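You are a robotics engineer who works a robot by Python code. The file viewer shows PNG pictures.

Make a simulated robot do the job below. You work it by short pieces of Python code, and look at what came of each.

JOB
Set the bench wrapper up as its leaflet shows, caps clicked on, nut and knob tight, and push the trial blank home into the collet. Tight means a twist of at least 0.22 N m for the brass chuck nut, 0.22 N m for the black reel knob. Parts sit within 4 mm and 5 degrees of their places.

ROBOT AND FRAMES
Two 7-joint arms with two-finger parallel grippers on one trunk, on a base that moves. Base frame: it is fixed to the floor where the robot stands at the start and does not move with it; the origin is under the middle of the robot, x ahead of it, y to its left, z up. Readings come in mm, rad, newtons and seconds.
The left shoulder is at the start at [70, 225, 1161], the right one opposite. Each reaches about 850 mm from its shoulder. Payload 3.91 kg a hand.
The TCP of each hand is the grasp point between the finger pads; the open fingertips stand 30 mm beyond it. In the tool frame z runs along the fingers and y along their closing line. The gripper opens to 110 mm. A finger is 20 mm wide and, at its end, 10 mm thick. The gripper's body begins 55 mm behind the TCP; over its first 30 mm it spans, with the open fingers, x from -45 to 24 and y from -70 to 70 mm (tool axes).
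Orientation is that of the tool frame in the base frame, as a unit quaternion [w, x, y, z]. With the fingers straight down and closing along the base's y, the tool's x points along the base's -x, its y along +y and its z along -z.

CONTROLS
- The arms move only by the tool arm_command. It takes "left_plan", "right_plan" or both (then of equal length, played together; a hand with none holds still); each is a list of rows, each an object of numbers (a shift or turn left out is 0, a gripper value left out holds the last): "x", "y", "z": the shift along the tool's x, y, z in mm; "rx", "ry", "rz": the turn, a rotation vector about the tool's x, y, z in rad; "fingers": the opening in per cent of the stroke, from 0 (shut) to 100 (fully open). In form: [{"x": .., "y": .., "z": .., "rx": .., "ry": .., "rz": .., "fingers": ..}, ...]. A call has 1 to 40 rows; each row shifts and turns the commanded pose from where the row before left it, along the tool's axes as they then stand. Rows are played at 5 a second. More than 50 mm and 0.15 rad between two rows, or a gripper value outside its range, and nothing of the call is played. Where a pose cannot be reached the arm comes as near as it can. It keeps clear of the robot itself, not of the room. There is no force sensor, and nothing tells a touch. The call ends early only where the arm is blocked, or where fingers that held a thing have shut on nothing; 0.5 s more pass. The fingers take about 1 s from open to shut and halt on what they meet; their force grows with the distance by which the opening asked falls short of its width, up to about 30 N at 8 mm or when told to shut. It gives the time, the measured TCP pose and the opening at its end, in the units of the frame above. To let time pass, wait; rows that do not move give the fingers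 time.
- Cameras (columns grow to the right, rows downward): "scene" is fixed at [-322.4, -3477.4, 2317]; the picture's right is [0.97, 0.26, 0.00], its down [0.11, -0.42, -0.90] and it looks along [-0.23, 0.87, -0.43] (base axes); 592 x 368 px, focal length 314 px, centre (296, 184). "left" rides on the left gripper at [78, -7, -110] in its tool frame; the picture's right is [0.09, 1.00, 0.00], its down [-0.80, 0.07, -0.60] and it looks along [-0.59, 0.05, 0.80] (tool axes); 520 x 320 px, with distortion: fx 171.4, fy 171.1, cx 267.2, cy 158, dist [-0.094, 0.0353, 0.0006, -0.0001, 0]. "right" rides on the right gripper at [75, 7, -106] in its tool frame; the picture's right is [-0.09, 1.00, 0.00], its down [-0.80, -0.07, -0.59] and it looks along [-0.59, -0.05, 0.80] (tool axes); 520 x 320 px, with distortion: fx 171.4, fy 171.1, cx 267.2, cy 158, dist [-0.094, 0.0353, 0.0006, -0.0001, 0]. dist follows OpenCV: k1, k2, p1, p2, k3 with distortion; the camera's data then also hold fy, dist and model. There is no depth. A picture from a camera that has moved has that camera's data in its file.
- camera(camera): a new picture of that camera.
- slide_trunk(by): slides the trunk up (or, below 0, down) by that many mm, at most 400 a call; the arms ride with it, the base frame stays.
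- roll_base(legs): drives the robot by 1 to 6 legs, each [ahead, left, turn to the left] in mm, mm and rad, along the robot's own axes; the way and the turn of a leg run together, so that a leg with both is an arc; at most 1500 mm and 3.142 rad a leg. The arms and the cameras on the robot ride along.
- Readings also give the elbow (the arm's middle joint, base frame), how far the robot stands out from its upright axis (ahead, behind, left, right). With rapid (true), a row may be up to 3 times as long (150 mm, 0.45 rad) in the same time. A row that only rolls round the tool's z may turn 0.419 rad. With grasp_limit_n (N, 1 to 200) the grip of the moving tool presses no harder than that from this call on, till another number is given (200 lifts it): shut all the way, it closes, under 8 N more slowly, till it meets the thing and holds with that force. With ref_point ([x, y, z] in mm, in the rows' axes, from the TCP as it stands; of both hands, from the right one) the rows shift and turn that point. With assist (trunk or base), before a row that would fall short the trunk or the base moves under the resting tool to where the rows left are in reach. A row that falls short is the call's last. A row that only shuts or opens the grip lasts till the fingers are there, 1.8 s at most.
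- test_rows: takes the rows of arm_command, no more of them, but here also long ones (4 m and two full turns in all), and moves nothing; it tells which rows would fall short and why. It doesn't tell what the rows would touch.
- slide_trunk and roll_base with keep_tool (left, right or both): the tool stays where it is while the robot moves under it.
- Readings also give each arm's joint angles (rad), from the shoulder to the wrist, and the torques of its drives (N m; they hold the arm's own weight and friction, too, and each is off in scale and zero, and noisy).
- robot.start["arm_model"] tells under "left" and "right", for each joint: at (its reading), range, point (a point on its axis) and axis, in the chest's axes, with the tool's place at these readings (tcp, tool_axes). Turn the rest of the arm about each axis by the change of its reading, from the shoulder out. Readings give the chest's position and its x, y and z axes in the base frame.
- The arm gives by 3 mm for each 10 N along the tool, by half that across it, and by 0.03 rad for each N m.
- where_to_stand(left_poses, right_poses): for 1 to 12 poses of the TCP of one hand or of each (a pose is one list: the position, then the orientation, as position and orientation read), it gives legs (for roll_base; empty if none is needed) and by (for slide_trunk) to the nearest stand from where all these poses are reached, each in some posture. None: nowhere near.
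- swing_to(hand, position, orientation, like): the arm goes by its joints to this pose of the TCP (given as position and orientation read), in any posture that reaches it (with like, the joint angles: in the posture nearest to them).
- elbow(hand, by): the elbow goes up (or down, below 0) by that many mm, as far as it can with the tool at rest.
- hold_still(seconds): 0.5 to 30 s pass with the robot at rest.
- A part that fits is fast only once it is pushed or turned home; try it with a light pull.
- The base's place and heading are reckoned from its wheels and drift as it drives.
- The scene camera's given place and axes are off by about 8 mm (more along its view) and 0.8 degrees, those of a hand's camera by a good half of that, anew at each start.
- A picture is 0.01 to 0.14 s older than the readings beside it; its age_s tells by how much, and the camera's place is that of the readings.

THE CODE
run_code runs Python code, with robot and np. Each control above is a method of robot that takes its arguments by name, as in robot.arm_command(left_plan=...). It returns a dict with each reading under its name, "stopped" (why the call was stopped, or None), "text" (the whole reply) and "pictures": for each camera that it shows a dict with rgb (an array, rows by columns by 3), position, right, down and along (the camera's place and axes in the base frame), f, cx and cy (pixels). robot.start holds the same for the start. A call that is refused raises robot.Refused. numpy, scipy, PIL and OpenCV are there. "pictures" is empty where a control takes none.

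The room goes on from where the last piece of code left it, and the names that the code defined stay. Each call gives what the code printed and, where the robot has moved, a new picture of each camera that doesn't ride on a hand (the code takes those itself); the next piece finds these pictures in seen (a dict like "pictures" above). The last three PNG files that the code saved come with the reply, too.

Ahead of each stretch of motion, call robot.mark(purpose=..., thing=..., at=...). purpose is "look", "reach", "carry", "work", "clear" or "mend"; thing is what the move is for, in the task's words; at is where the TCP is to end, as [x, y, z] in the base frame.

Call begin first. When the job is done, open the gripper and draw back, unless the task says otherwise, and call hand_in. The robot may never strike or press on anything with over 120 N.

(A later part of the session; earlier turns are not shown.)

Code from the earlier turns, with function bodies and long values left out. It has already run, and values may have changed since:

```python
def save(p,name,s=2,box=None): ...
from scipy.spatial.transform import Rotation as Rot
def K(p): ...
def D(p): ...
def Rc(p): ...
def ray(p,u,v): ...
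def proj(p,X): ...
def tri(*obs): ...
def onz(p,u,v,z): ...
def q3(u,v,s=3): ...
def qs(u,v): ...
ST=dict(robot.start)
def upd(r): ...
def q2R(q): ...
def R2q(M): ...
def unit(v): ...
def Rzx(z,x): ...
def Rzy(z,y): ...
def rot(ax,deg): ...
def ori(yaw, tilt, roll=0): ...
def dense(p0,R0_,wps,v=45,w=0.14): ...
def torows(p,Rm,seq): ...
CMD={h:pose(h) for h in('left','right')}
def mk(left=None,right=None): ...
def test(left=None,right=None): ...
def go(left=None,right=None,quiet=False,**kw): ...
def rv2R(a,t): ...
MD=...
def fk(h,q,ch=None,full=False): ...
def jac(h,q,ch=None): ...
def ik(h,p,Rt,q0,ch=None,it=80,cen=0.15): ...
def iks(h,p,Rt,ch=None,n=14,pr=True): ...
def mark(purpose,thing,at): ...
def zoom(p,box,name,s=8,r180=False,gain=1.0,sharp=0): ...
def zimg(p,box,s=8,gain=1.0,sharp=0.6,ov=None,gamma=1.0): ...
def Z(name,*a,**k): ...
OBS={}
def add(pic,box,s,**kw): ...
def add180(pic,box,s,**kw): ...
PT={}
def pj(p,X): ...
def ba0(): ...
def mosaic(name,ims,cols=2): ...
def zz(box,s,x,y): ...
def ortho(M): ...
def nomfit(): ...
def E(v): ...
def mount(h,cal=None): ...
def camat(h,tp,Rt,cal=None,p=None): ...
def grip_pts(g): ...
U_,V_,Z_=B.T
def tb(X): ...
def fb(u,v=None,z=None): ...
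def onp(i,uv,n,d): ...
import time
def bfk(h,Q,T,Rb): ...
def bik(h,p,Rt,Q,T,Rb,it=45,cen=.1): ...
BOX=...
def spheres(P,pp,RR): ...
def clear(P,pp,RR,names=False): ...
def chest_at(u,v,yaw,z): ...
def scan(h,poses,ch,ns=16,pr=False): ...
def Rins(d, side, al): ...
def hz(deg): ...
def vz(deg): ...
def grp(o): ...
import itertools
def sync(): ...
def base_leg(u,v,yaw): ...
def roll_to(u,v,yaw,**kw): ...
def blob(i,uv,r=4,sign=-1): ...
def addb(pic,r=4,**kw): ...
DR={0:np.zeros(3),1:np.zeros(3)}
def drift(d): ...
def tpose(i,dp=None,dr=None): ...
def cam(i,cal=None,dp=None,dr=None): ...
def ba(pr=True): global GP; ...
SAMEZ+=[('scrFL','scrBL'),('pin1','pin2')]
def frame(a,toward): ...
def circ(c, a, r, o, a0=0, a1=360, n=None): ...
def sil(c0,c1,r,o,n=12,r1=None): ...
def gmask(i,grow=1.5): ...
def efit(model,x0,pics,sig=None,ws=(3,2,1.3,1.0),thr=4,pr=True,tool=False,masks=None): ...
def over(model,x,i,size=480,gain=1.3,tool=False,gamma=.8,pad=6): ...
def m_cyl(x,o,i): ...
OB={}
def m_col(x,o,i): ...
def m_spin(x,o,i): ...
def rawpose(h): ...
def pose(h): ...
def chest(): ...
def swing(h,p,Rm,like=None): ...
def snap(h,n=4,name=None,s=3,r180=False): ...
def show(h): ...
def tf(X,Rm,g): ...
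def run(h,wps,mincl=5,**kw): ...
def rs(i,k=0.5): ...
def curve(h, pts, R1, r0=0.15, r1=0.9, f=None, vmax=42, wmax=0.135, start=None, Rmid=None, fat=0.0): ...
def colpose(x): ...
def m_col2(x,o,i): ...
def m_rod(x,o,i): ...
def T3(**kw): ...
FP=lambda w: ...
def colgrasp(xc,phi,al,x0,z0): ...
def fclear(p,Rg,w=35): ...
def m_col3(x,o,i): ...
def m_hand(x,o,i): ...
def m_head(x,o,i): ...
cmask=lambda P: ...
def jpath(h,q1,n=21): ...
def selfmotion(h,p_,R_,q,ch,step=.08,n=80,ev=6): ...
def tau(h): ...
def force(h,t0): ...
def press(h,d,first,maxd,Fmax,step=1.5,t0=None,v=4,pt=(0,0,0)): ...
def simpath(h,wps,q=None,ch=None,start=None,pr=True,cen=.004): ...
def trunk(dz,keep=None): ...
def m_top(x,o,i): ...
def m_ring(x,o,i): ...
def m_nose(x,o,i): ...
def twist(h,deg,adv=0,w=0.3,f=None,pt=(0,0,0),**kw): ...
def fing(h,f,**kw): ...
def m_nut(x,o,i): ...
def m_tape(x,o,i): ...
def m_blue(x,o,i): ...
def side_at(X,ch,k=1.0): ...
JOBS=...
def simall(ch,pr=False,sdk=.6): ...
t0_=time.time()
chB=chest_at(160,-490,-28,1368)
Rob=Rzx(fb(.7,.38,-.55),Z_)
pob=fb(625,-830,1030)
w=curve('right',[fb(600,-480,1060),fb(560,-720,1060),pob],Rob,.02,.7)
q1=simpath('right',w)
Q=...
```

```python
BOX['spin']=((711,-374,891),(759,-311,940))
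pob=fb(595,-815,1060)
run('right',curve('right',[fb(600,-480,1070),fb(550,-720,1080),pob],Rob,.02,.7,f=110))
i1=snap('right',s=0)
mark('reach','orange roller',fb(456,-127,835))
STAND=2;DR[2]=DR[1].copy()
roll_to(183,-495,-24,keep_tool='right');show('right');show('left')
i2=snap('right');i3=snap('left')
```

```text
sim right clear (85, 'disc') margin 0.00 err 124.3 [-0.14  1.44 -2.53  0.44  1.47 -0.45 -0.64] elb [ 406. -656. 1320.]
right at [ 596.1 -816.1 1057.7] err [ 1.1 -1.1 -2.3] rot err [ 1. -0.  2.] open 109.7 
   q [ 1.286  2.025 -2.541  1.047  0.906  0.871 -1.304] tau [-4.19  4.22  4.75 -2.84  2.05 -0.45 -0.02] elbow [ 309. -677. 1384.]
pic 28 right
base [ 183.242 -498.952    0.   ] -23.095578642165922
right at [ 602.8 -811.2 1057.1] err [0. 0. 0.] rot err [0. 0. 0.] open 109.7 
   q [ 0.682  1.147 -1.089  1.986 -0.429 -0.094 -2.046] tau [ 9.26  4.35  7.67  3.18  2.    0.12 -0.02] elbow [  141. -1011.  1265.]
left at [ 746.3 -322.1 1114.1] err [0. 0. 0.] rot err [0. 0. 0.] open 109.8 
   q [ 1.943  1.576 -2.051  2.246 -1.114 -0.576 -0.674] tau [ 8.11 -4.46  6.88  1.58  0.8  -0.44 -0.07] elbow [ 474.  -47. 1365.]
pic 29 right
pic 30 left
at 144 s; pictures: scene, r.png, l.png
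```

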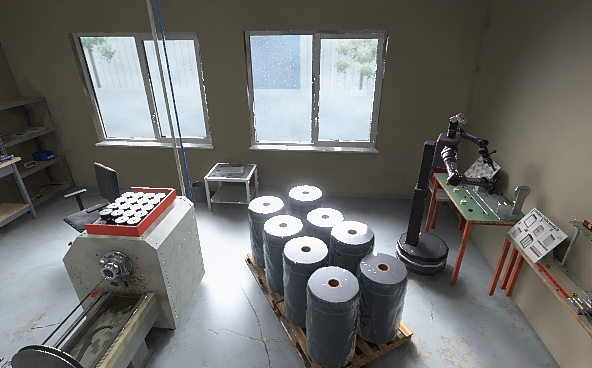

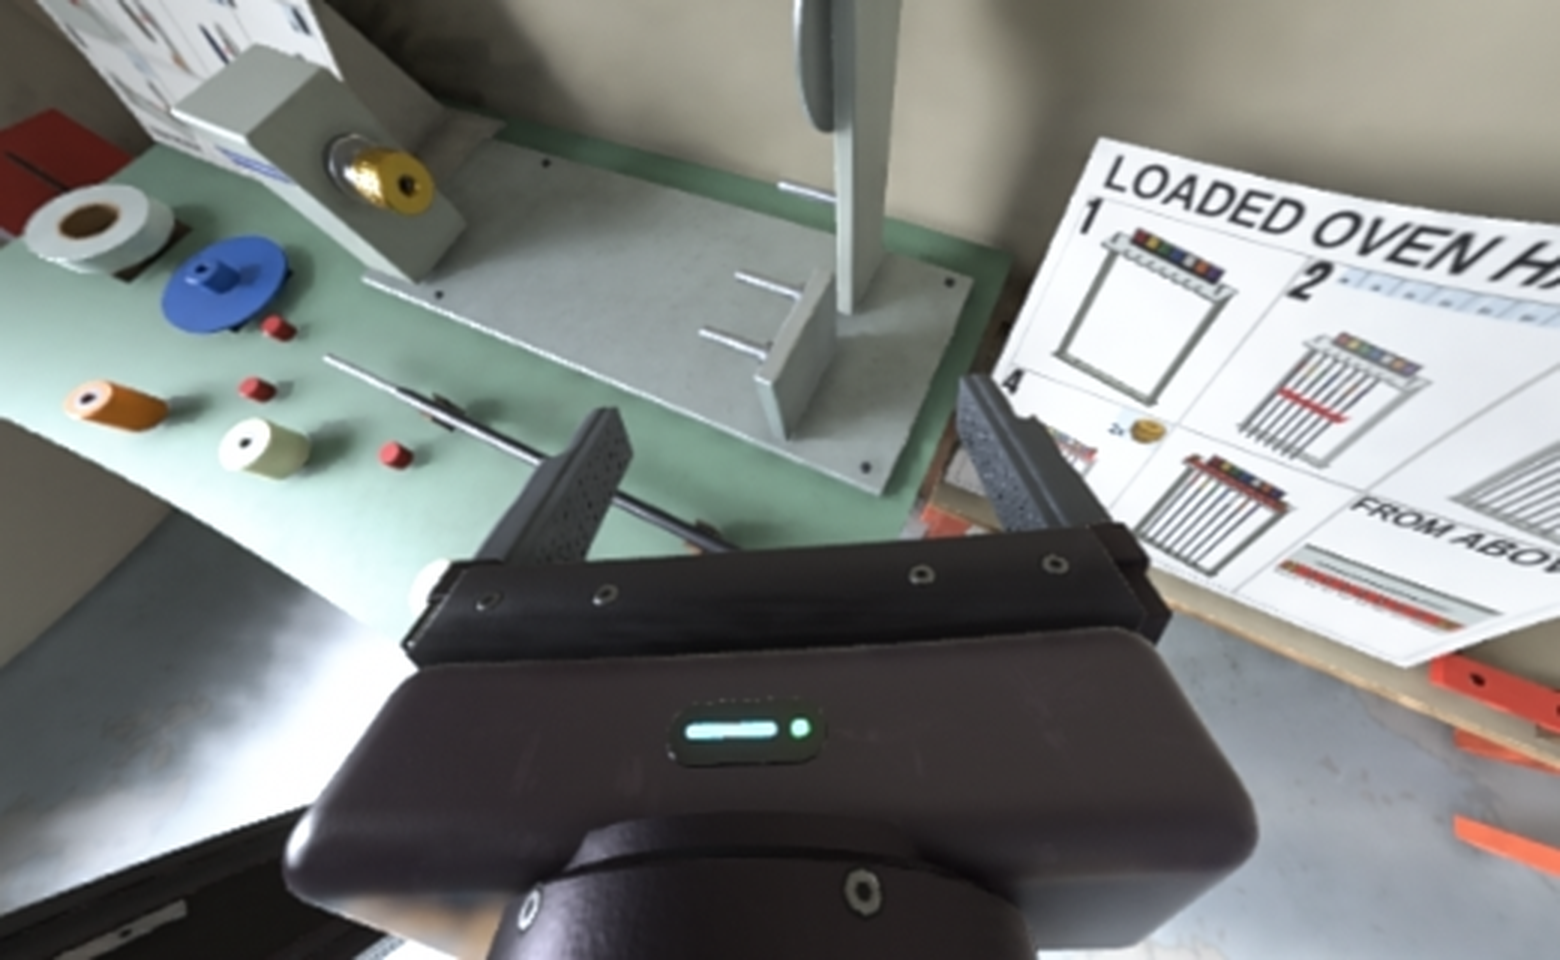

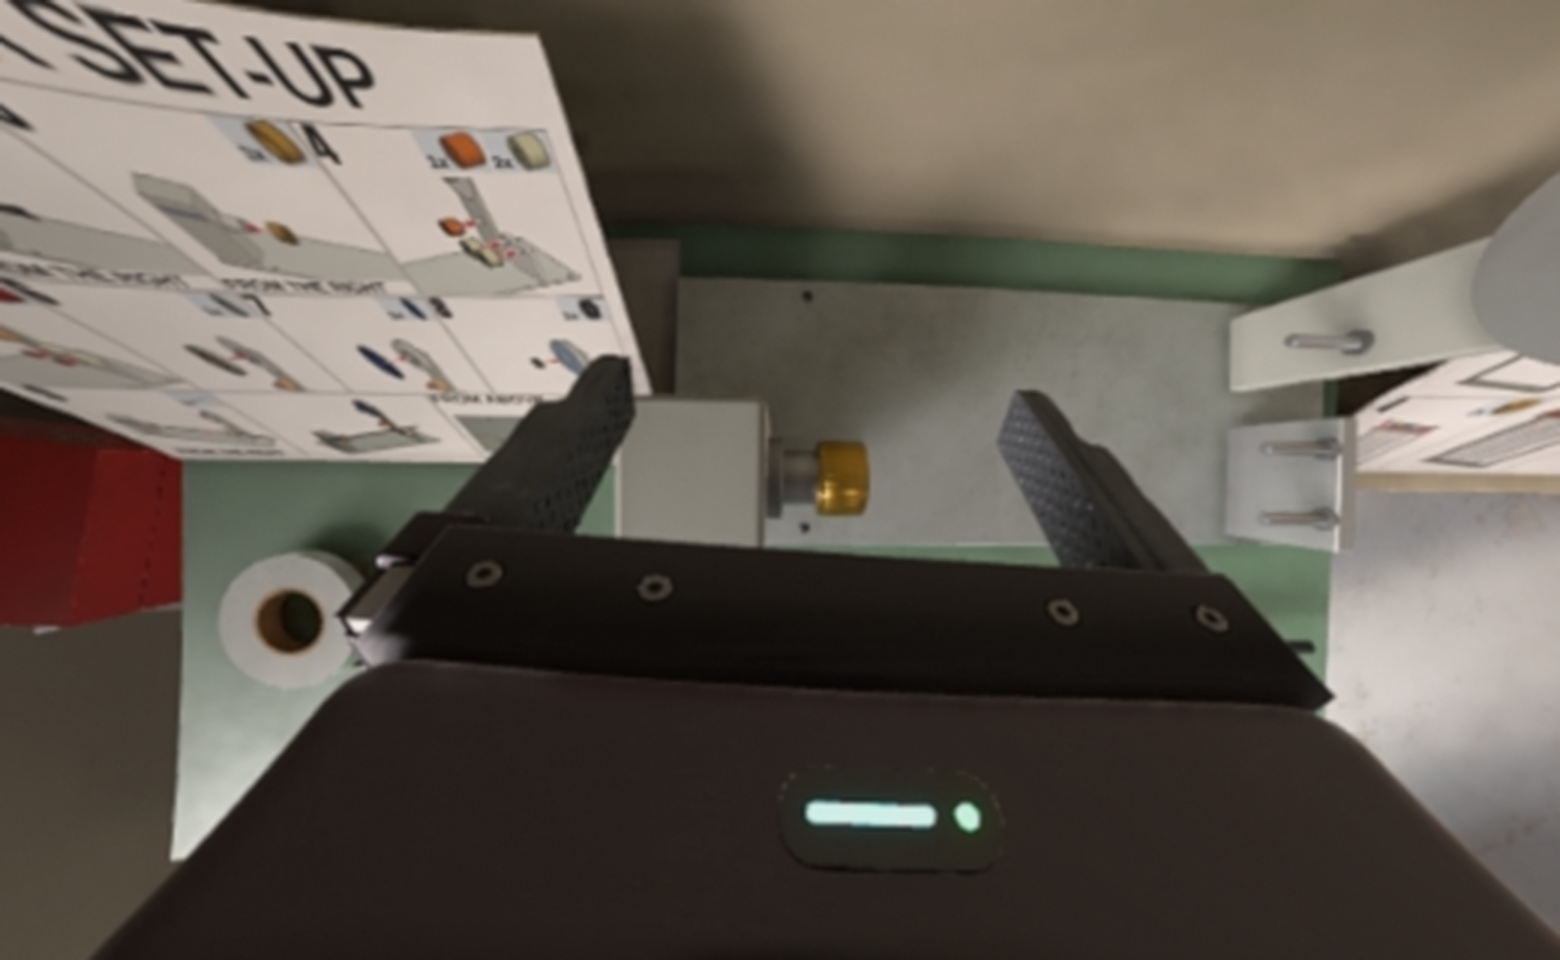

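```python
addb(29,scrFR=(866,467),scrFL=(439,295),scrBL=(546,163),scrBR=(949,283));addb(29,2.8,w2=(244,442),orange=(86,398));addb(29,2.4,blue=(201,270))
add(29,(0,0),3,cornFR=(881,495),cornFL=(362,280),hs_bR=(420,281),rodtip=(325,356))
addb(30,3.5,scrFL=(804,527),scrBL=(807,296));add(30,(0,0),3,tabL=(171,862),rodend=(1314,647))
OBS['scrBR'].pop(4,None)
addb(28,scrFR=None,scrFL=None,scrBL=None);PT['scrBR']=fb(884.8,-811.5,810.7);addb(28,scrBR=None);addb(28,2.8,w2=None,orange=None)
addb(21,5,scrFL=(587,490));add(21,(0,0),3,tabL=(514,111));add(18,(400,110),12,blue=(264,292))
SAMEZ.append(('scrBR','scrFR'))
ba();sync()
def m_pin(x,o,i):
    c=lambda v:fb(x['u'],v,x['z']);return sil(c(x['v']-4),c(-722),x['r'],o,14)+[circ(c(x['v']),V_,x['r']-1.2,o,*((-50,50) if (o@V_<x['v']) else (130,230)),n=5)]
PIN={}
PIN[1]=efit(m_pin,dict(u=707,v=-677,z=899,r=4),[4,5,6,9,28,29,30],ws=(2,1.3,1))
PIN[2]=efit(m_pin,dict(u=760,v=-677,z=899,r=4),[4,6,28,29,30],ws=(2,1.3,1))
p3=T3(p4=OBS['pin3'][4],p29=q3(780,184),p30=q3(1291,343));print(p3)
PIN[3]=efit(m_pin,dict(u=p3[0][0],v=-677,z=p3[0][2],r=4),[4,28,29,30],ws=(2,1.3,1))
mosaic('a.png',[over(m_pin,PIN[k],j,400,gain=1) for k in(1,2,3) for j in(4,29,30)],3)
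```

```text
0 rms 0.27 [ 0.2  0.4  0.1  0.3 -1.   0. ] {'hs_bR': [0.9, 0.3], 'w2': [0.4, 0.9]}
1 rms 0.24 [ 0.5 -0.   0.2 -0.4 -1.9 -1.4] {'hs_tL': [0.7, -0.7], 'lab_bL': [-1.0, -0.0]}
3 rms 0.07 [-0.6  0.1 -0.2  0.1  1.1 -0. ] {}
4 rms 0.23 [ 0.4  0.4 -0.4  1.4  0.   0.7] {'hs_bR': [-0.3, 0.7], 'hs_tLB': [-0.1, -0.7]}
5 rms 0.16 [ 0.2 -0.7  0.2 -0.7 -0.3  0.7] {}
6 rms 0.16 [-0.4 -0.2  0.6  0.2 -2.1  1.4] {}
7 rms 0.21 [-0.1  0.7 -0.2  0.6  0.6  1. ] {}
9 rms 0.21 [ 0.3 -0.1 -0.1  0.9 -1.3 -1.9] {}
13 rms 0.06 [ 0.4 -0.1 -0.7 -0.7 -0.5 -0.3] {}
18 rms 0.11 [-0.2 -0.   0.2 -0.5  0.1 -0.8] {}
21 rms 0.19 [ 0.1 -0.1 -0.3 -1.2 -0.9  0.4] {}
28 rms 0.07 [-0.1  0.1 -0.2 -0.9 -0.2  0.2] {}
29 rms 0.45 [ 0.2 -0.2  0.4  0.6  0.7  1.3] {'cornFL': [-0.1, -1.0], 'scrBL': [-0.0, 1.4], 'hs_bR': [-1.0, 0.6]}
30 rms 0.29 [-0.2  0.2 -0.2  0.8 -0.1 -3.1] {'rodend': [-0.3, 0.7]}
{'left': array([-5.427,  1.955,  8.631,  2.184, -5.239, -6.206]), 'right': array([  4.892,   0.355, -15.044,   6.859,  -4.118,   5.434])} [  9.464  55.394  29.62   22.206  46.393  25.427 -62.872] {0: array([0., 0., 0.]), 1: array([ 1.88 , -1.294,  5.027]), 2: array([ 0.836, -9.005, -6.585])}
[0.184 0.302 0.409 1.49  1.103 1.041 0.166 0.289 0.406 0.937 0.723 0.782]
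scrFR [ 692.2 -811.9  809.7]; cornFR [ 677.6 -830.8  806.1]; pin1 [ 708.  -678.3  898.1]; pin2 [ 760.8 -678.8  898.1]; scrBR [ 887.3 -810.9  809.9]; tailTF [ 690.8 -739.4  899.6]; tailfoot [ 688.5 -738.6  810.4]; scrFL [ 691.4 -342.3  810.1]; cornFL [ 677.6 -231.5  806. ]; scrBL [ 886.2 -341.5  810.1]; hs_bR [ 693.8 -307.5  810.4]; hs_bL [ 691.9 -233.   811.2]; hs_tL [ 693.3 -233.5  966.3]; hs_tRB [ 777.8 -308.8  967.4]; hs_tLB [ 777.  -234.8  966.4]; cap1 [ 532.  -419.1  807.9]; cap2 [ 525.7 -225.1  807.9]; cap3 [ 589.  -190.5  807.9]; knob [ 477.3 -698.2  816. ]; rodtip [ 583.6 -302.   829.7]; rodend [ 584.5 -802.4  831. ]; w1 [ 461.  -559.7  834.6]; w2 [ 483.  -301.9  834.6]; tabR [ 403.7 -857.5  795.9]; collet [ 530.9 -772.6  844.6]; orange [ 455.8 -126.9  834.4]; brass [463.   21.7 828.4]; blue [609.6 -92.4 833.1]; tabL [400.1 190.4 800.2]; u=708.18(0.15) v=-677.08(0.10) z=897.86(0.22) r=1.44(0.04) | 4:n33,0.11 5:n31,0.13 6:n32,0.18 9:n33,0.09 28:n33,0.11 29:n33,0.20 30:n22,0.82
u=760.33(0.15) v=-677.16(0.13) z=899.12(0.19) r=1.72(0.06) | 4:n33,0.13 6:n10,0.11 28:n33,0.18 29:n33,0.07 30:n26,0.23
(array([ 835.7, -677.9,  915.2]), array([0.2, 0.6, 0.5]))
u=838.41(0.20) v=-675.61(0.20) z=913.18(0.19) r=1.73(0.07) | 4:n25,0.23 28:n33,0.05 29:n33,0.09 30:n18,0.24
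at 144 s; pictures: a.png
```

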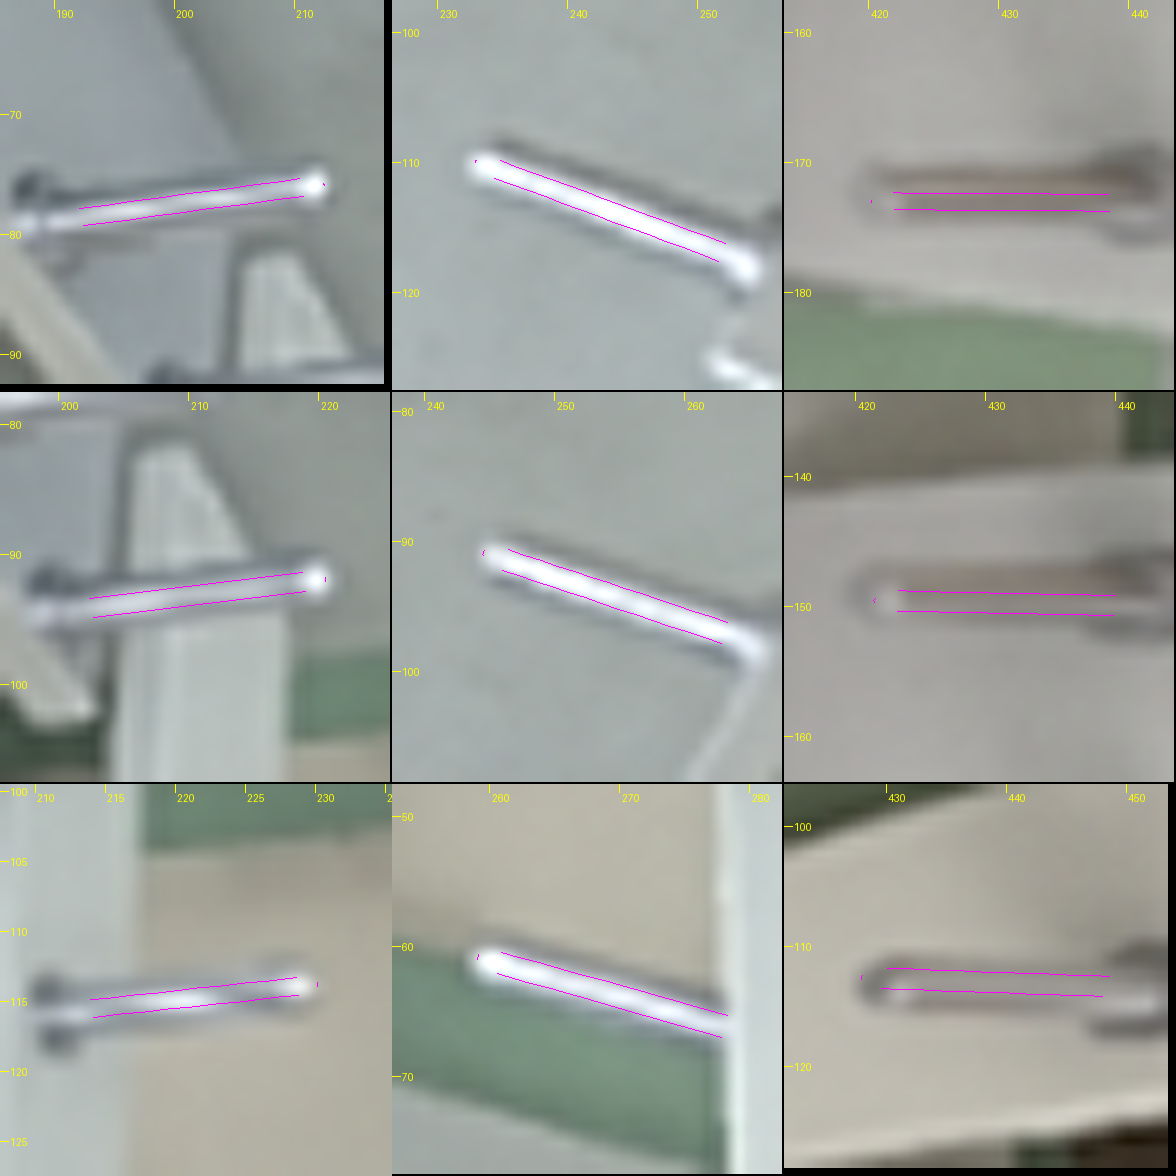

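```python
def evalpath(h,w,q,st,ch,held=25):
    Q=np.array(q,float)[None];mm=9;me=0;Ps=[];ps=[];Rs=[];dq=0
    for p_,R_,f in dense(*st,w):
        Q0=Q;Q,e,mg,P,pp,RR=bik(h,p_,R_,Q,*ch,it=6,cen=.004);mm=min(mm,mg[0]);me=max(me,e[0]);Ps.append(P[0]);ps.append(pp[0]);Rs.append(RR[0]);dq=max(dq,np.abs(Q-Q0).max())
    Ps,ps,Rs=map(np.array,(Ps,ps,Rs));c=clear(Ps,ps,Rs).min()
    T=tb(ps+Rs[:,:,2]*25)
    for k in('head','spin','lf1'):
        lo,hi=map(np.array,BOX[k]);c=min(c,np.linalg.norm(np.maximum(0,np.maximum(lo-T,T-hi)),axis=1).min()-held-15)
    return dict(mg=mm,err=me,cl=c,q=Q[0],n=len(ps),dq=dq,score=min(mm,.25)*100-me*2+min(c,35)*1.5-.4*len(ps)-10*max(0,dq-.3))
def best(h,cands,q=None,st=None,ch=None,held=25,pr=True):
    q=ST[h+'_joint angles'] if q is None else q;st=st or CMD[h];ch=ch or chest()
    ev={k:evalpath(h,w,q,st,ch,held) for k,w in cands.items()};k=max(ev,key=lambda k:ev[k]['score']);e=ev[k]
    if pr:print('best',k,'mg %.2f err %.0f cl %.0f n %d dq %.2f'%(e['mg'],e['err'],e['cl'],e['n'],e['dq']),e['q'].round(2))
    return cands[k],e
def carry_c(A,Ra,Bp,Rb,lift=90,zs=(940,990)):
    a,b=tb(A),tb(Bp);o={}
    for um,vm,zm,(r0,r1) in itertools.product((520,600,660),(-540,-610),zs,((.1,.6),(.15,.9),(.4,.98))):
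        o[um,vm,zm,r0]=curve('left',[A+Z_*lift,fb(um,vm,zm),Bp],Rb,r0,r1,start=(A,Ra),vmax=38,wmax=.12)
    return o
def sim_trip(ch,al,sdp,sdi,a,b,q=None,st=None):
    Ra=Rins(-Z_,hz(sdp),al);A=fb(a);st=st or CMD['left']
    w=curve('left',[(st[0]+A)/2+Z_*20,A+Z_*60],Ra,.05,.9,start=st)+[dict(p=A)];w,e=best('left',{0:w},q,st,ch)
    return best('left',carry_c(A,Ra,fb(b),Rins(-V_,vz(sdi),al)),e['q'],(A,Ra),ch)
c0=chest()
for dz in(0,-30):
    for al,sdp,sdi in((-25,0,-20),(-30,20,-30)):
        print(dz,al,sdp,sdi);sim_trip((c0[0]+Z_*dz,c0[1]),al,sdp,sdi,(450,-127,835),(800,-615,930),st=(CMD['left'][0]+Z_*dz,CMD['left'][1]))
```

```text
0 -25 0 -20
best 0 mg 0.00 err 162 cl 20 n 14 dq 0.18 [ 1.7   2.57 -2.57  2.01 -0.05 -0.27 -2.2 ]
best (600, -540, 940, 0.15) mg 0.00 err 137 cl -6 n 22 dq 0.40 [ 0.95  0.61 -2.08  1.04  0.83  0.19  0.22]
0 -30 20 -30
best 0 mg 0.00 err 103 cl 20 n 14 dq 0.34 [ 0.61  1.36 -2.57  1.91  0.96 -0.79 -1.15]
best (600, -610, 940, 0.15) mg 0.00 err 0 cl 22 n 22 dq 0.19 [ 0.93  0.7  -1.91  1.21  0.59  0.13  0.21]
-30 -25 0 -20
best 0 mg 0.00 err 118 cl 1 n 14 dq 0.18 [ 1.6   2.57 -2.57  2.08 -0.05 -0.27 -2.14]
best (600, -610, 940, 0.15) mg 0.00 err 91 cl -9 n 22 dq 0.24 [ 1.04  0.68 -2.12  1.18  0.8   0.14  0.2 ]
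-30 -30 20 -30
best 0 mg 0.00 err 216 cl 1 n 14 dq 0.22 [ 1.58  2.57 -2.57  2.18  0.31 -0.44 -2.  ]
best (660, -540, 940, 0.4) mg 0.00 err 189 cl 23 n 24 dq 1.04 [ 0.41  0.71 -0.91  1.37 -0.03  0.2  -0.35]
at 144 s; pictures: none, as the robot has not moved
```

```python
al=-28
for sdp in(20,45):
    Ra=Rins(-Z_,hz(sdp),al);A=tf(fb(456,-127,820),Ra,[0,0,12]);print(sdp)
    selfmotion('left',A+Z_*50,Ra,[0,1.2,-.8,2.1,-.3,-.8,-.8],c0,ev=5)
```

```text
20
[-1.14  1.6  -0.75  2.09  0.89 -0.71 -1.26] [ 463.  -45. 1351.] mg 0.01
[-0.85  1.6  -1.03  2.09  0.88 -0.7  -1.27] [ 460.  -44. 1352.] mg 0.30
[-0.57  1.59 -1.31  2.09  0.88 -0.7  -1.27] [ 459.  -43. 1353.] mg 0.42
[-0.28  1.59 -1.59  2.09  0.87 -0.7  -1.27] [ 457.  -42. 1353.] mg 0.42
[ 0.    1.59 -1.87  2.09  0.87 -0.69 -1.28] [ 455.  -41. 1353.] mg 0.42
[ 0.29  1.59 -2.15  2.09  0.87 -0.69 -1.28] [ 454.  -41. 1354.] mg 0.41
[ 0.57  1.6  -2.43  2.09  0.86 -0.69 -1.29] [ 451.  -40. 1354.] mg 0.13
[ 0.69  1.6  -2.54  2.09  0.86 -0.69 -1.29] [ 450.  -39. 1355.] mg 0.02
45
[ 0.84  1.63 -2.53  2.16  0.53 -0.95 -0.77] [ 446.  -37. 1359.] mg 0.04
[ 0.56  1.62 -2.25  2.16  0.53 -0.95 -0.75] [ 451.  -40. 1359.] mg 0.31
[ 0.27  1.61 -1.97  2.16  0.53 -0.96 -0.73] [ 455.  -41. 1359.] mg 0.35
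[-0.01  1.61 -1.69  2.16  0.53 -0.96 -0.72] [ 459.  -43. 1359.] mg 0.35
[-0.3   1.61 -1.41  2.16  0.53 -0.96 -0.71] [ 462.  -44. 1359.] mg 0.35
[-0.59  1.62 -1.13  2.16  0.53 -0.96 -0.69] [ 466.  -46. 1359.] mg 0.35
[-0.87  1.63 -0.85  2.16  0.53 -0.97 -0.67] [ 471.  -48. 1358.] mg 0.28
[-1.1   1.66 -0.63  2.16  0.53 -0.97 -0.64] [ 479.  -52. 1358.] mg 0.05
at 144 s; pictures: none, as the robot has not moved
```

```python
Rb=Rins(-V_,vz(-25),al);Bv=tf(fb(808,-650,928),Rb,[-10,0,31])
for sdp in(10,45):
    Ra=Rins(-Z_,hz(sdp),al);A=tf(fb(456,-127,820),Ra,[0,0,12]);print(sdp)
    lo,hi=MD['left']['rng'].T;Q=lo+(hi-lo)*np.random.default_rng(0).uniform(.1,.9,(80,7));Q,e,mg,P,pp,RR=bik('left',A,Ra,Q,*c0,cen=.02)
    seen_=[]
    for k in np.argsort(-mg):
        if e[k]<2 and mg[k]>.1 and Q[k,1]<1.5 and Q[k,0]<1.5 and not any(np.abs(Q[k]-s).max()<.4 for s in seen_):
            seen_.append(Q[k]);print(Q[k].round(2),tb(P[k,3]).round(),'mg %.2f'%mg[k]);best('left',carry_c(A,Ra,Bv,Rb),Q[k],(A,Ra))
```

```text
10
[-0.35  1.45 -1.5   1.89  0.84 -0.58 -1.38] [ 442.  -41. 1313.] mg 0.62
best (600, -610, 940, 0.1) mg 0.21 err 0 cl 24 n 25 dq 0.12 [ 0.5   0.67 -1.12  1.2   0.15  0.34 -0.33]
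[-0.77  1.43 -1.04  1.9   0.8  -0.55 -1.42] [ 427.  -35. 1316.] mg 0.38
best (600, -610, 940, 0.1) mg 0.22 err 0 cl 25 n 25 dq 0.12 [ 0.37  0.59 -0.83  1.2  -0.08  0.34 -0.54]
[ 0.43  1.42 -2.36  1.88  0.91 -0.63 -1.31] [ 470.  -55. 1305.] mg 0.21
best (600, -540, 940, 0.4) mg 0.14 err 1 cl 25 n 24 dq 0.59 [ 0.46  0.65 -1.03  1.2   0.08  0.34 -0.4 ]
45
[-0.48  1.45 -1.18  1.99  0.48 -0.94 -0.73] [ 441.  -41. 1313.] mg 0.52
best (600, -610, 940, 0.1) mg 0.15 err 0 cl 25 n 25 dq 0.13 [ 0.43  0.63 -0.97  1.21  0.04  0.35 -0.44]
[-0.03  1.46 -1.66  1.99  0.47 -0.95 -0.67] [ 456.  -47. 1313.] mg 0.52
best (660, -610, 940, 0.15) mg 0.14 err 0 cl 23 n 22 dq 0.30 [ 0.57  0.69 -1.27  1.2   0.25  0.33 -0.24]
[ 0.38  1.45 -2.08  1.99  0.47 -0.96 -0.61] [ 469.  -52. 1313.] mg 0.49
best (660, -610, 940, 0.1) mg 0.17 err 0 cl 15 n 25 dq 0.13 [ 0.79  0.69 -1.69  1.16  0.53  0.25  0.03]
[-0.99 -0.25  0.53  2.    0.02 -0.66 -2.4 ] [  98. -283. 1192.] mg 0.16
best (520, -540, 990, 0.1) mg 0.00 err 0 cl -2 n 26 dq 0.27 [ 0.22  0.04  0.25  1.06 -0.93 -0.05 -1.43]
[-1.    1.35 -0.6   1.99  0.48 -0.91 -0.87] [ 407.  -31. 1312.] mg 0.15
best (600, -610, 940, 0.15) mg 0.07 err 0 cl 24 n 22 dq 0.23 [ 0.3   0.53 -0.66  1.2  -0.22  0.33 -0.68]
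at 144 s; pictures: none, as the robot has not moved
```

```python
Ra=Rins(-Z_,hz(10),al);A=tf(fb(456,-127,820),Ra,[0,0,12])
for dzz in(55,):
    Q,e,mg,P,pp,RR=bik('left',A+Z_*dzz,Ra,np.array([[-.2,1.55,-1.65,2.05,.87,-.69,-1.28]]),*c0,cen=0);print(Q,e);jpath('left',Q[0]);ql=Q[0]
q0=np.array(ST['left_joint angles']);QQ=q0+(ql-q0)*np.linspace(0,1,16)[1:,None];pp,RR,P,_=bfk('left',QQ,*c0)
w=[dict(p=a,R=ortho(b),v=49,w=.149) for a,b in zip(pp,RR)];w[-1].update(p=A+Z_*55,R=Ra)
best('left',{0:w});test(w)
```

```text
[[-0.232  1.613 -1.684  2.078  0.921 -0.576 -1.423]] [0.]
[[745.0, -328.0, 1114.0], [728.0, -338.0, 1065.0], [706.0, -342.0, 1021.0], [681.0, -338.0, 981.0], [653.0, -326.0, 946.0], [623.0, -307.0, 916.0], [590.0, -281.0, 894.0], [556.0, -249.0, 878.0], [521.0, -212.0, 871.0], [485.0, -171.0, 873.0], [450.0, -128.0, 886.0]] clear 55.349698303763134
best 0 mg 0.00 err 4 cl -11 n 15 dq 0.14 [ 0.69  1.65 -2.57  2.08  0.88 -0.55 -1.46]
15 rows: every row is in reach
at 144 s; pictures: scene
```

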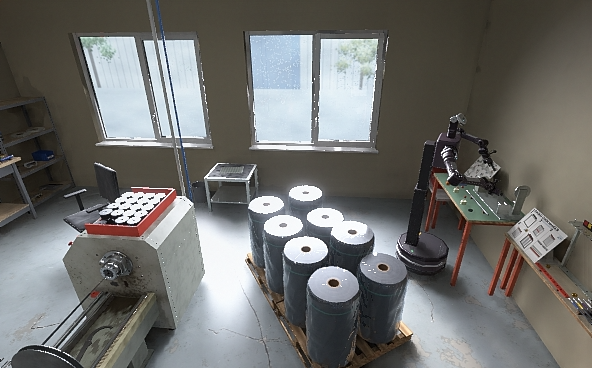

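```python
pm=fb(600,-260,1030)
Q,e,mg,P,pp,RR=bik('left',pm,Ra,np.array([[.4,1.6,-1.2,2.3,0,-.6,-1.]]),*c0,cen=0);print(Q,e,mg);jpath('left',Q[0])
w=curve('left',[fb(500,-170,970),A+Z_*50],Ra,start=(pm,Ra),f=58)
best('left',{0:w+[dict(p=A)]},Q[0],(pm,Ra))
pm=fb(650,-230,1070)
Q,e,mg,P,pp,RR=bik('left',pm,Ra,np.array([[.4,1.6,-1.2,2.3,0,-.6,-1.]]),*c0,cen=0);print(Q,e,mg);jpath('left',Q[0])
w=curve('left',[fb(560,-170,950),A+Z_*50],Ra,start=(pm,Ra),f=58)
best('left',{0:w+[dict(p=A)]},Q[0],(pm,Ra));
```

```text
[[ 0.421  1.919 -1.152  2.513 -0.599 -0.759 -0.566]] [1.464] [0.]
[[745.0, -328.0, 1114.0], [730.0, -325.0, 1097.0], [715.0, -321.0, 1081.0], [700.0, -314.0, 1069.0], [685.0, -306.0, 1058.0], [670.0, -296.0, 1050.0], [656.0, -287.0, 1043.0], [642.0, -278.0, 1038.0], [628.0, -270.0, 1035.0], [614.0, -264.0, 1032.0], [601.0, -259.0, 1030.0]] clear 130.28079954311266
best 0 mg 0.00 err 6 cl 55 n 10 dq 0.36 [ 0.03  1.45 -1.91  1.89  0.87 -0.6  -1.35]
[[ 0.51   2.028 -1.035  2.435 -0.718 -0.503 -0.548]] [0.] [0.078]
[[745.0, -328.0, 1114.0], [733.0, -322.0, 1100.0], [721.0, -314.0, 1089.0], [709.0, -303.0, 1080.0], [699.0, -291.0, 1074.0], [689.0, -278.0, 1070.0], [680.0, -265.0, 1067.0], [671.0, -252.0, 1067.0], [664.0, -242.0, 1067.0], [657.0, -234.0, 1069.0], [650.0, -230.0, 1070.0]] clear 141.190249327164
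best 0 mg 0.08 err 0 cl 37 n 11 dq 0.26 [ 0.09  1.44 -1.98  1.89  0.87 -0.61 -1.35]
at 144 s; pictures: none, as the robot has not moved
```

```python
def trim(h,k=.5):
    p_,R_=pose(h);p,Rm=CMD[h];CMD[h]=(p+k*(p_-p),Rot.from_rotvec(k*Rot.from_matrix(R_@Rm.T).as_rotvec()).as_matrix()@Rm)
mark('reach','orange roller',A)
Q,e,mg,P,pp,RR=bik('left',pm,Ra,np.array([[.2,2.0,-.9,2.4,-.7,-.5,-.55]]),*c0,cen=0);print(Q)
swing('left',pm,Ra,Q[0])
w,e=best('left',{0:curve('left',[fb(560,-170,950),A+Z_*50],Ra,f=58)})
run('left',w+[dict()])
i=snap('left')
def m_rol(x,o,i):
    t=fb(x['u'],x['v'],x['zt']);return [circ(t-Z_*1.2,Z_,x['r'],o),circ(t,Z_,x['rb'],o)]
xr=efit(m_rol,dict(u=456,v=-127,zt=834.6,r=20,rb=9.5),[i],sig=dict(zt=.01),ws=(4,2,1.3));over(m_rol,xr,i,600,gain=1).save('a.png')
```

```text
[[ 0.286  2.098 -0.887  2.439 -0.611 -0.482 -0.503]]
left at [ 650.7 -229.1 1070.5] err [0.7 0.9 0.5] rot err [-4. -2.  5.] open 109.8 
   q [ 0.297  2.108 -0.915  2.435 -0.583 -0.476 -0.518] tau [ 4.12  9.31  4.56  1.27  0.39 -0.55  0.01] elbow [ 415.  -60. 1505.]
best 0 mg 0.07 err 0 cl 37 n 9 dq 0.25 [-0.11  1.6  -1.8   2.06  0.91 -0.58 -1.42]
sim left clear (114, 'table') margin 0.07 err 0.0 [-0.13  1.6  -1.78  2.06  0.91 -0.58 -1.42] elb [ 456.  -42. 1356.]
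left at [ 450.8 -129.4  879.5] err [ 0.4 -1.5 -1.1] rot err [-2.  5. -1.] open 57.5 
   q [-0.133  1.599 -1.77   2.049  0.895 -0.567 -1.405] tau [-0.14 12.01 -1.95  4.08  0.78 -0.19 -0.03] elbow [ 452.  -36. 1359.]
pic 31 left
u=455.57(0.05) v=-128.17(0.05) zt=834.60(0.01) r=19.90(0.06) rb=10.76(0.04) | 31:n84,0.11
at 151 s; pictures: scene, l.png, a.png
```

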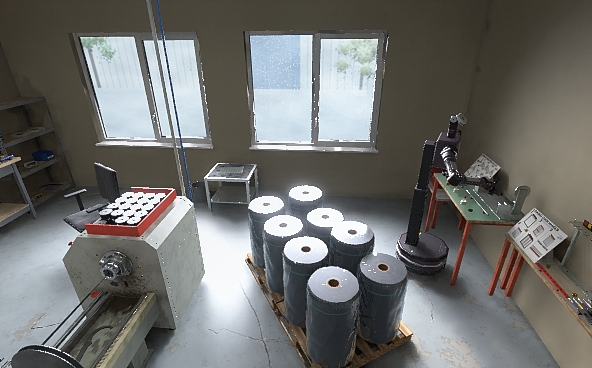

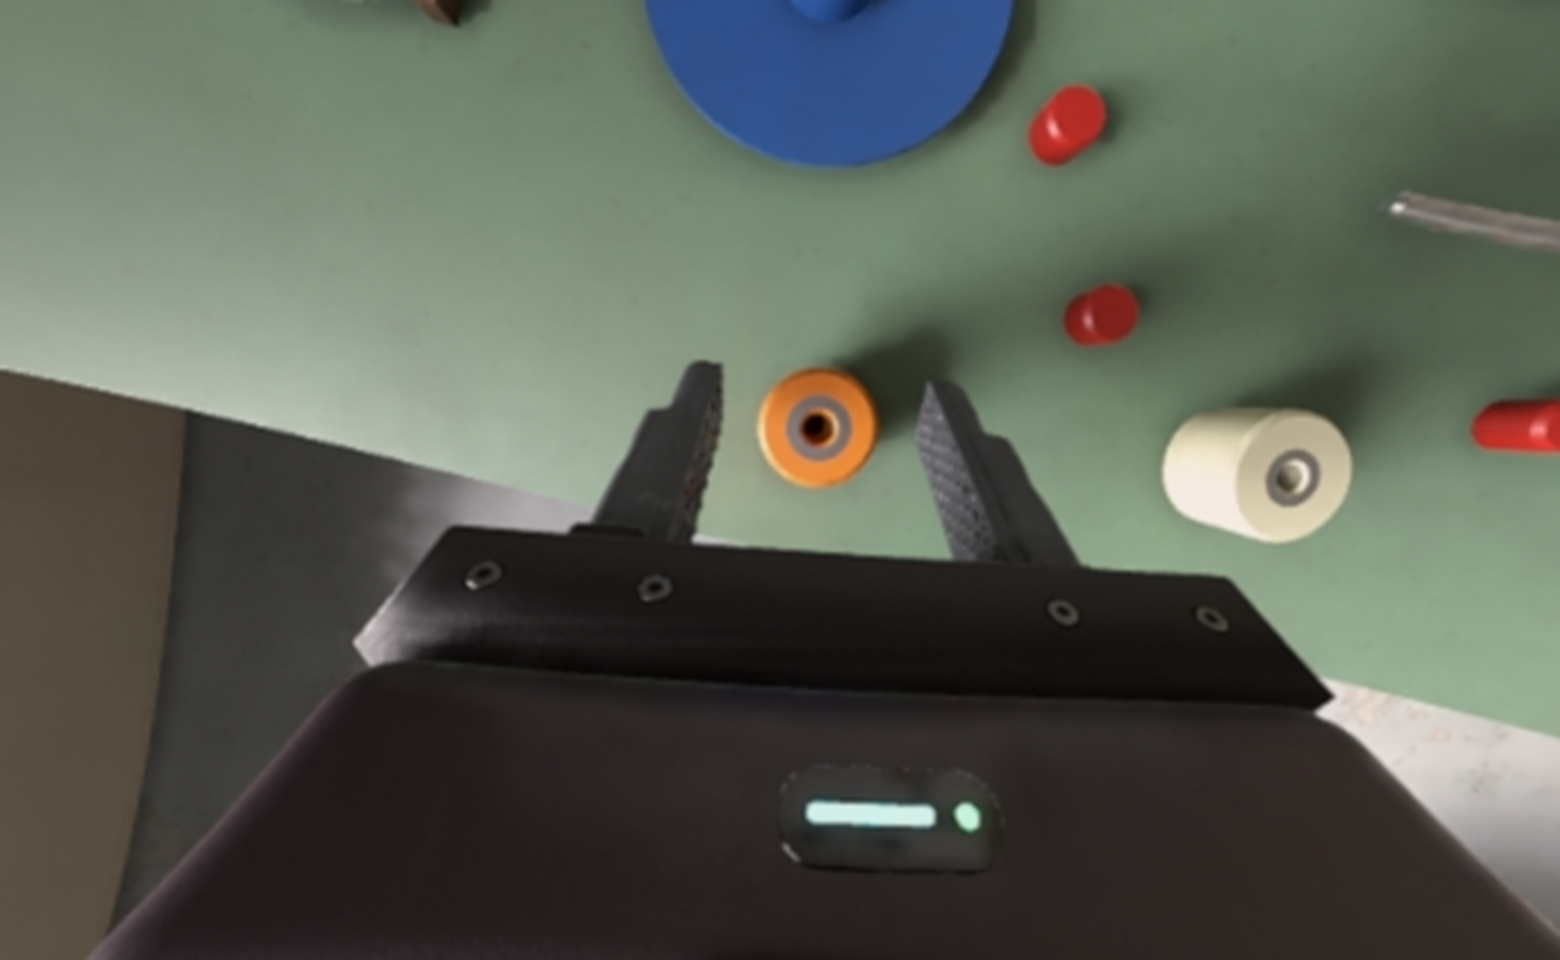

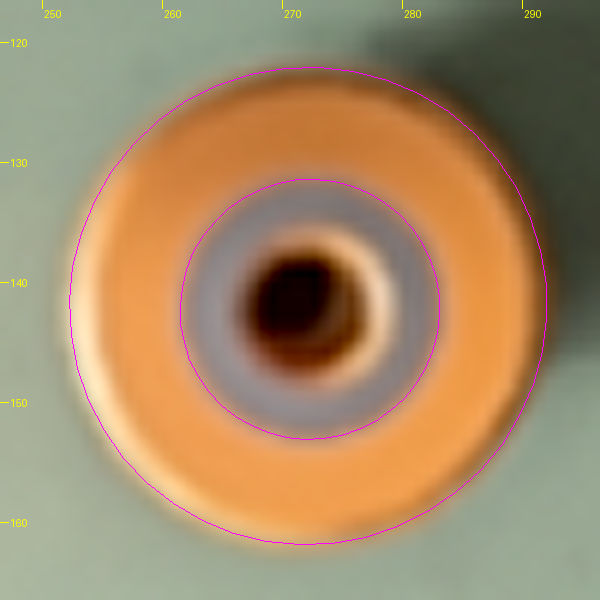

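```python
ZT=798.3
def grip(i,x,model,Ra,g,zg,sig=dict(zt=.01),h='left'):
    rs(i,.6);A=tf(fb(x['u'],x['v'],zg),Ra,g)
    run(h,[dict(p=A,R=Ra,v=18),dict(),dict(f=0),dict()])
    ig=snap(h,s=0);tp,tR=tpose(ig);x2=efit(model,x,[ig],sig=sig,ws=(2.5,1.3,1))
    HELD.update(ax=tR.T@-Z_,top=tR.T@(fb(x2['u'],x2['v'],x2['zt'])-tp),pic=ig,x=x2);print('axis',HELD['ax'],'top',HELD['top'])
    over(model,x2,ig,600,gain=1.1,pad=12).save('g.png');return ig
HELD={}
ig=grip(i,xr,m_rol,Ra,[0,0,12],823)
HELD['tip']=HELD['top']+HELD['ax']*36
Rb=Rins(-V_,vz(-25),al);Bv=tf(fb(836,-677+22,915)-vz(-25)*38,Rb,HELD['tip'])
mark('carry','orange roller',tf(fb(836,-727,915),Rb,HELD['tip']))
w,e=best('left',carry_c(CMD['left'][0],Ra,Bv,Rb))
```

```text
sim left clear (67, 'table') margin 0.50 err 0.0 [-0.12  1.46 -1.75  1.9   0.85 -0.59 -1.37] elb [ 447.  -44. 1315.]
left at [ 452.1 -129.2  833.3] err [ 2.1 -0.  -0.3] rot err [-4. -1. -3.] open 39.0 
   q [-0.124  1.459 -1.747  1.892  0.859 -0.583 -1.361] tau [-1.07 10.74 -2.22  3.77  0.71 -0.06 -0.03] elbow [ 445.  -42. 1315.]
pic 32 left
u=456.47(0.04) v=-128.02(0.06) zt=834.60(0.01) r=19.87(0.05) rb=10.83(0.04) | 32:n72,0.19
axis [-0.47   0.002  0.883] top [ 4.723 -0.266  1.433]
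best (600, -610, 940, 0.1) mg 0.21 err 0 cl 27 n 25 dq 0.12 [ 0.59  0.7  -1.31  1.21  0.28  0.31 -0.21]
at 153 s; pictures: scene, g.png
```

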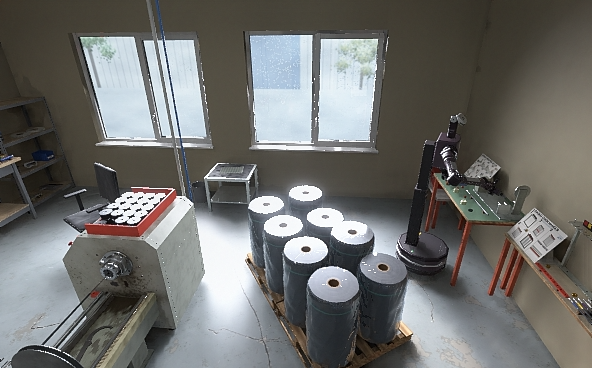

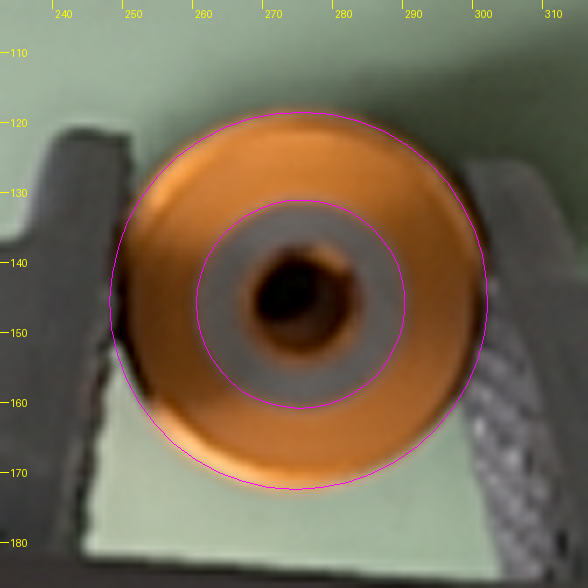

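```python
BOX['rod']=((574,-803,797),(596,-302,837));BOX['w1']=((436,-585,797),(486,-535,836));BOX['w2']=((458,-327,797),(508,-277,836))
BOX['tape']=((554,21,797),(665,132,831));BOX['blue']=((593,-110,797),(627,-76,834));BOX['pins']=((703,-733,893),(766,-676,903))
w,e=best('left',carry_c(CMD['left'][0],Ra,Bv,Rb))
run('left',w+[dict()])
iv=snap('left');ir=snap('right')
c=cam(iv);uv=pj(c,fb(836,-677,915))[0];print(uv)
Z('a.png',iv,(uv[0]-25,uv[1]-25,uv[0]+25,uv[1]+25),16,1.1,ov=[(uv,'red'),(pj(c,fb(836,-727,915)),'blue')])
```

```text
best (600, -610, 940, 0.1) mg 0.21 err 0 cl 27 n 25 dq 0.12 [ 0.59  0.7  -1.31  1.21  0.28  0.31 -0.21]
sim left clear (27, 'spin') margin 0.21 err 0.0 [ 0.59  0.69 -1.3   1.21  0.27  0.31 -0.22] elb [ 536. -213. 1168.]
left at [ 797.3 -619.4  935.2] err [0.  0.5 1.9] rot err [-2. -1.  2.] open 39.0 
   q [ 0.586  0.716 -1.307  1.244  0.291  0.298 -0.211] tau [13.76  4.08  6.08  5.82  1.83  0.49 -0.08] elbow [ 534. -203. 1171.]
pic 33 left
pic 34 right
[272.53  104.581]
at 158 s; pictures: scene, l.png, r.png, a.png
```

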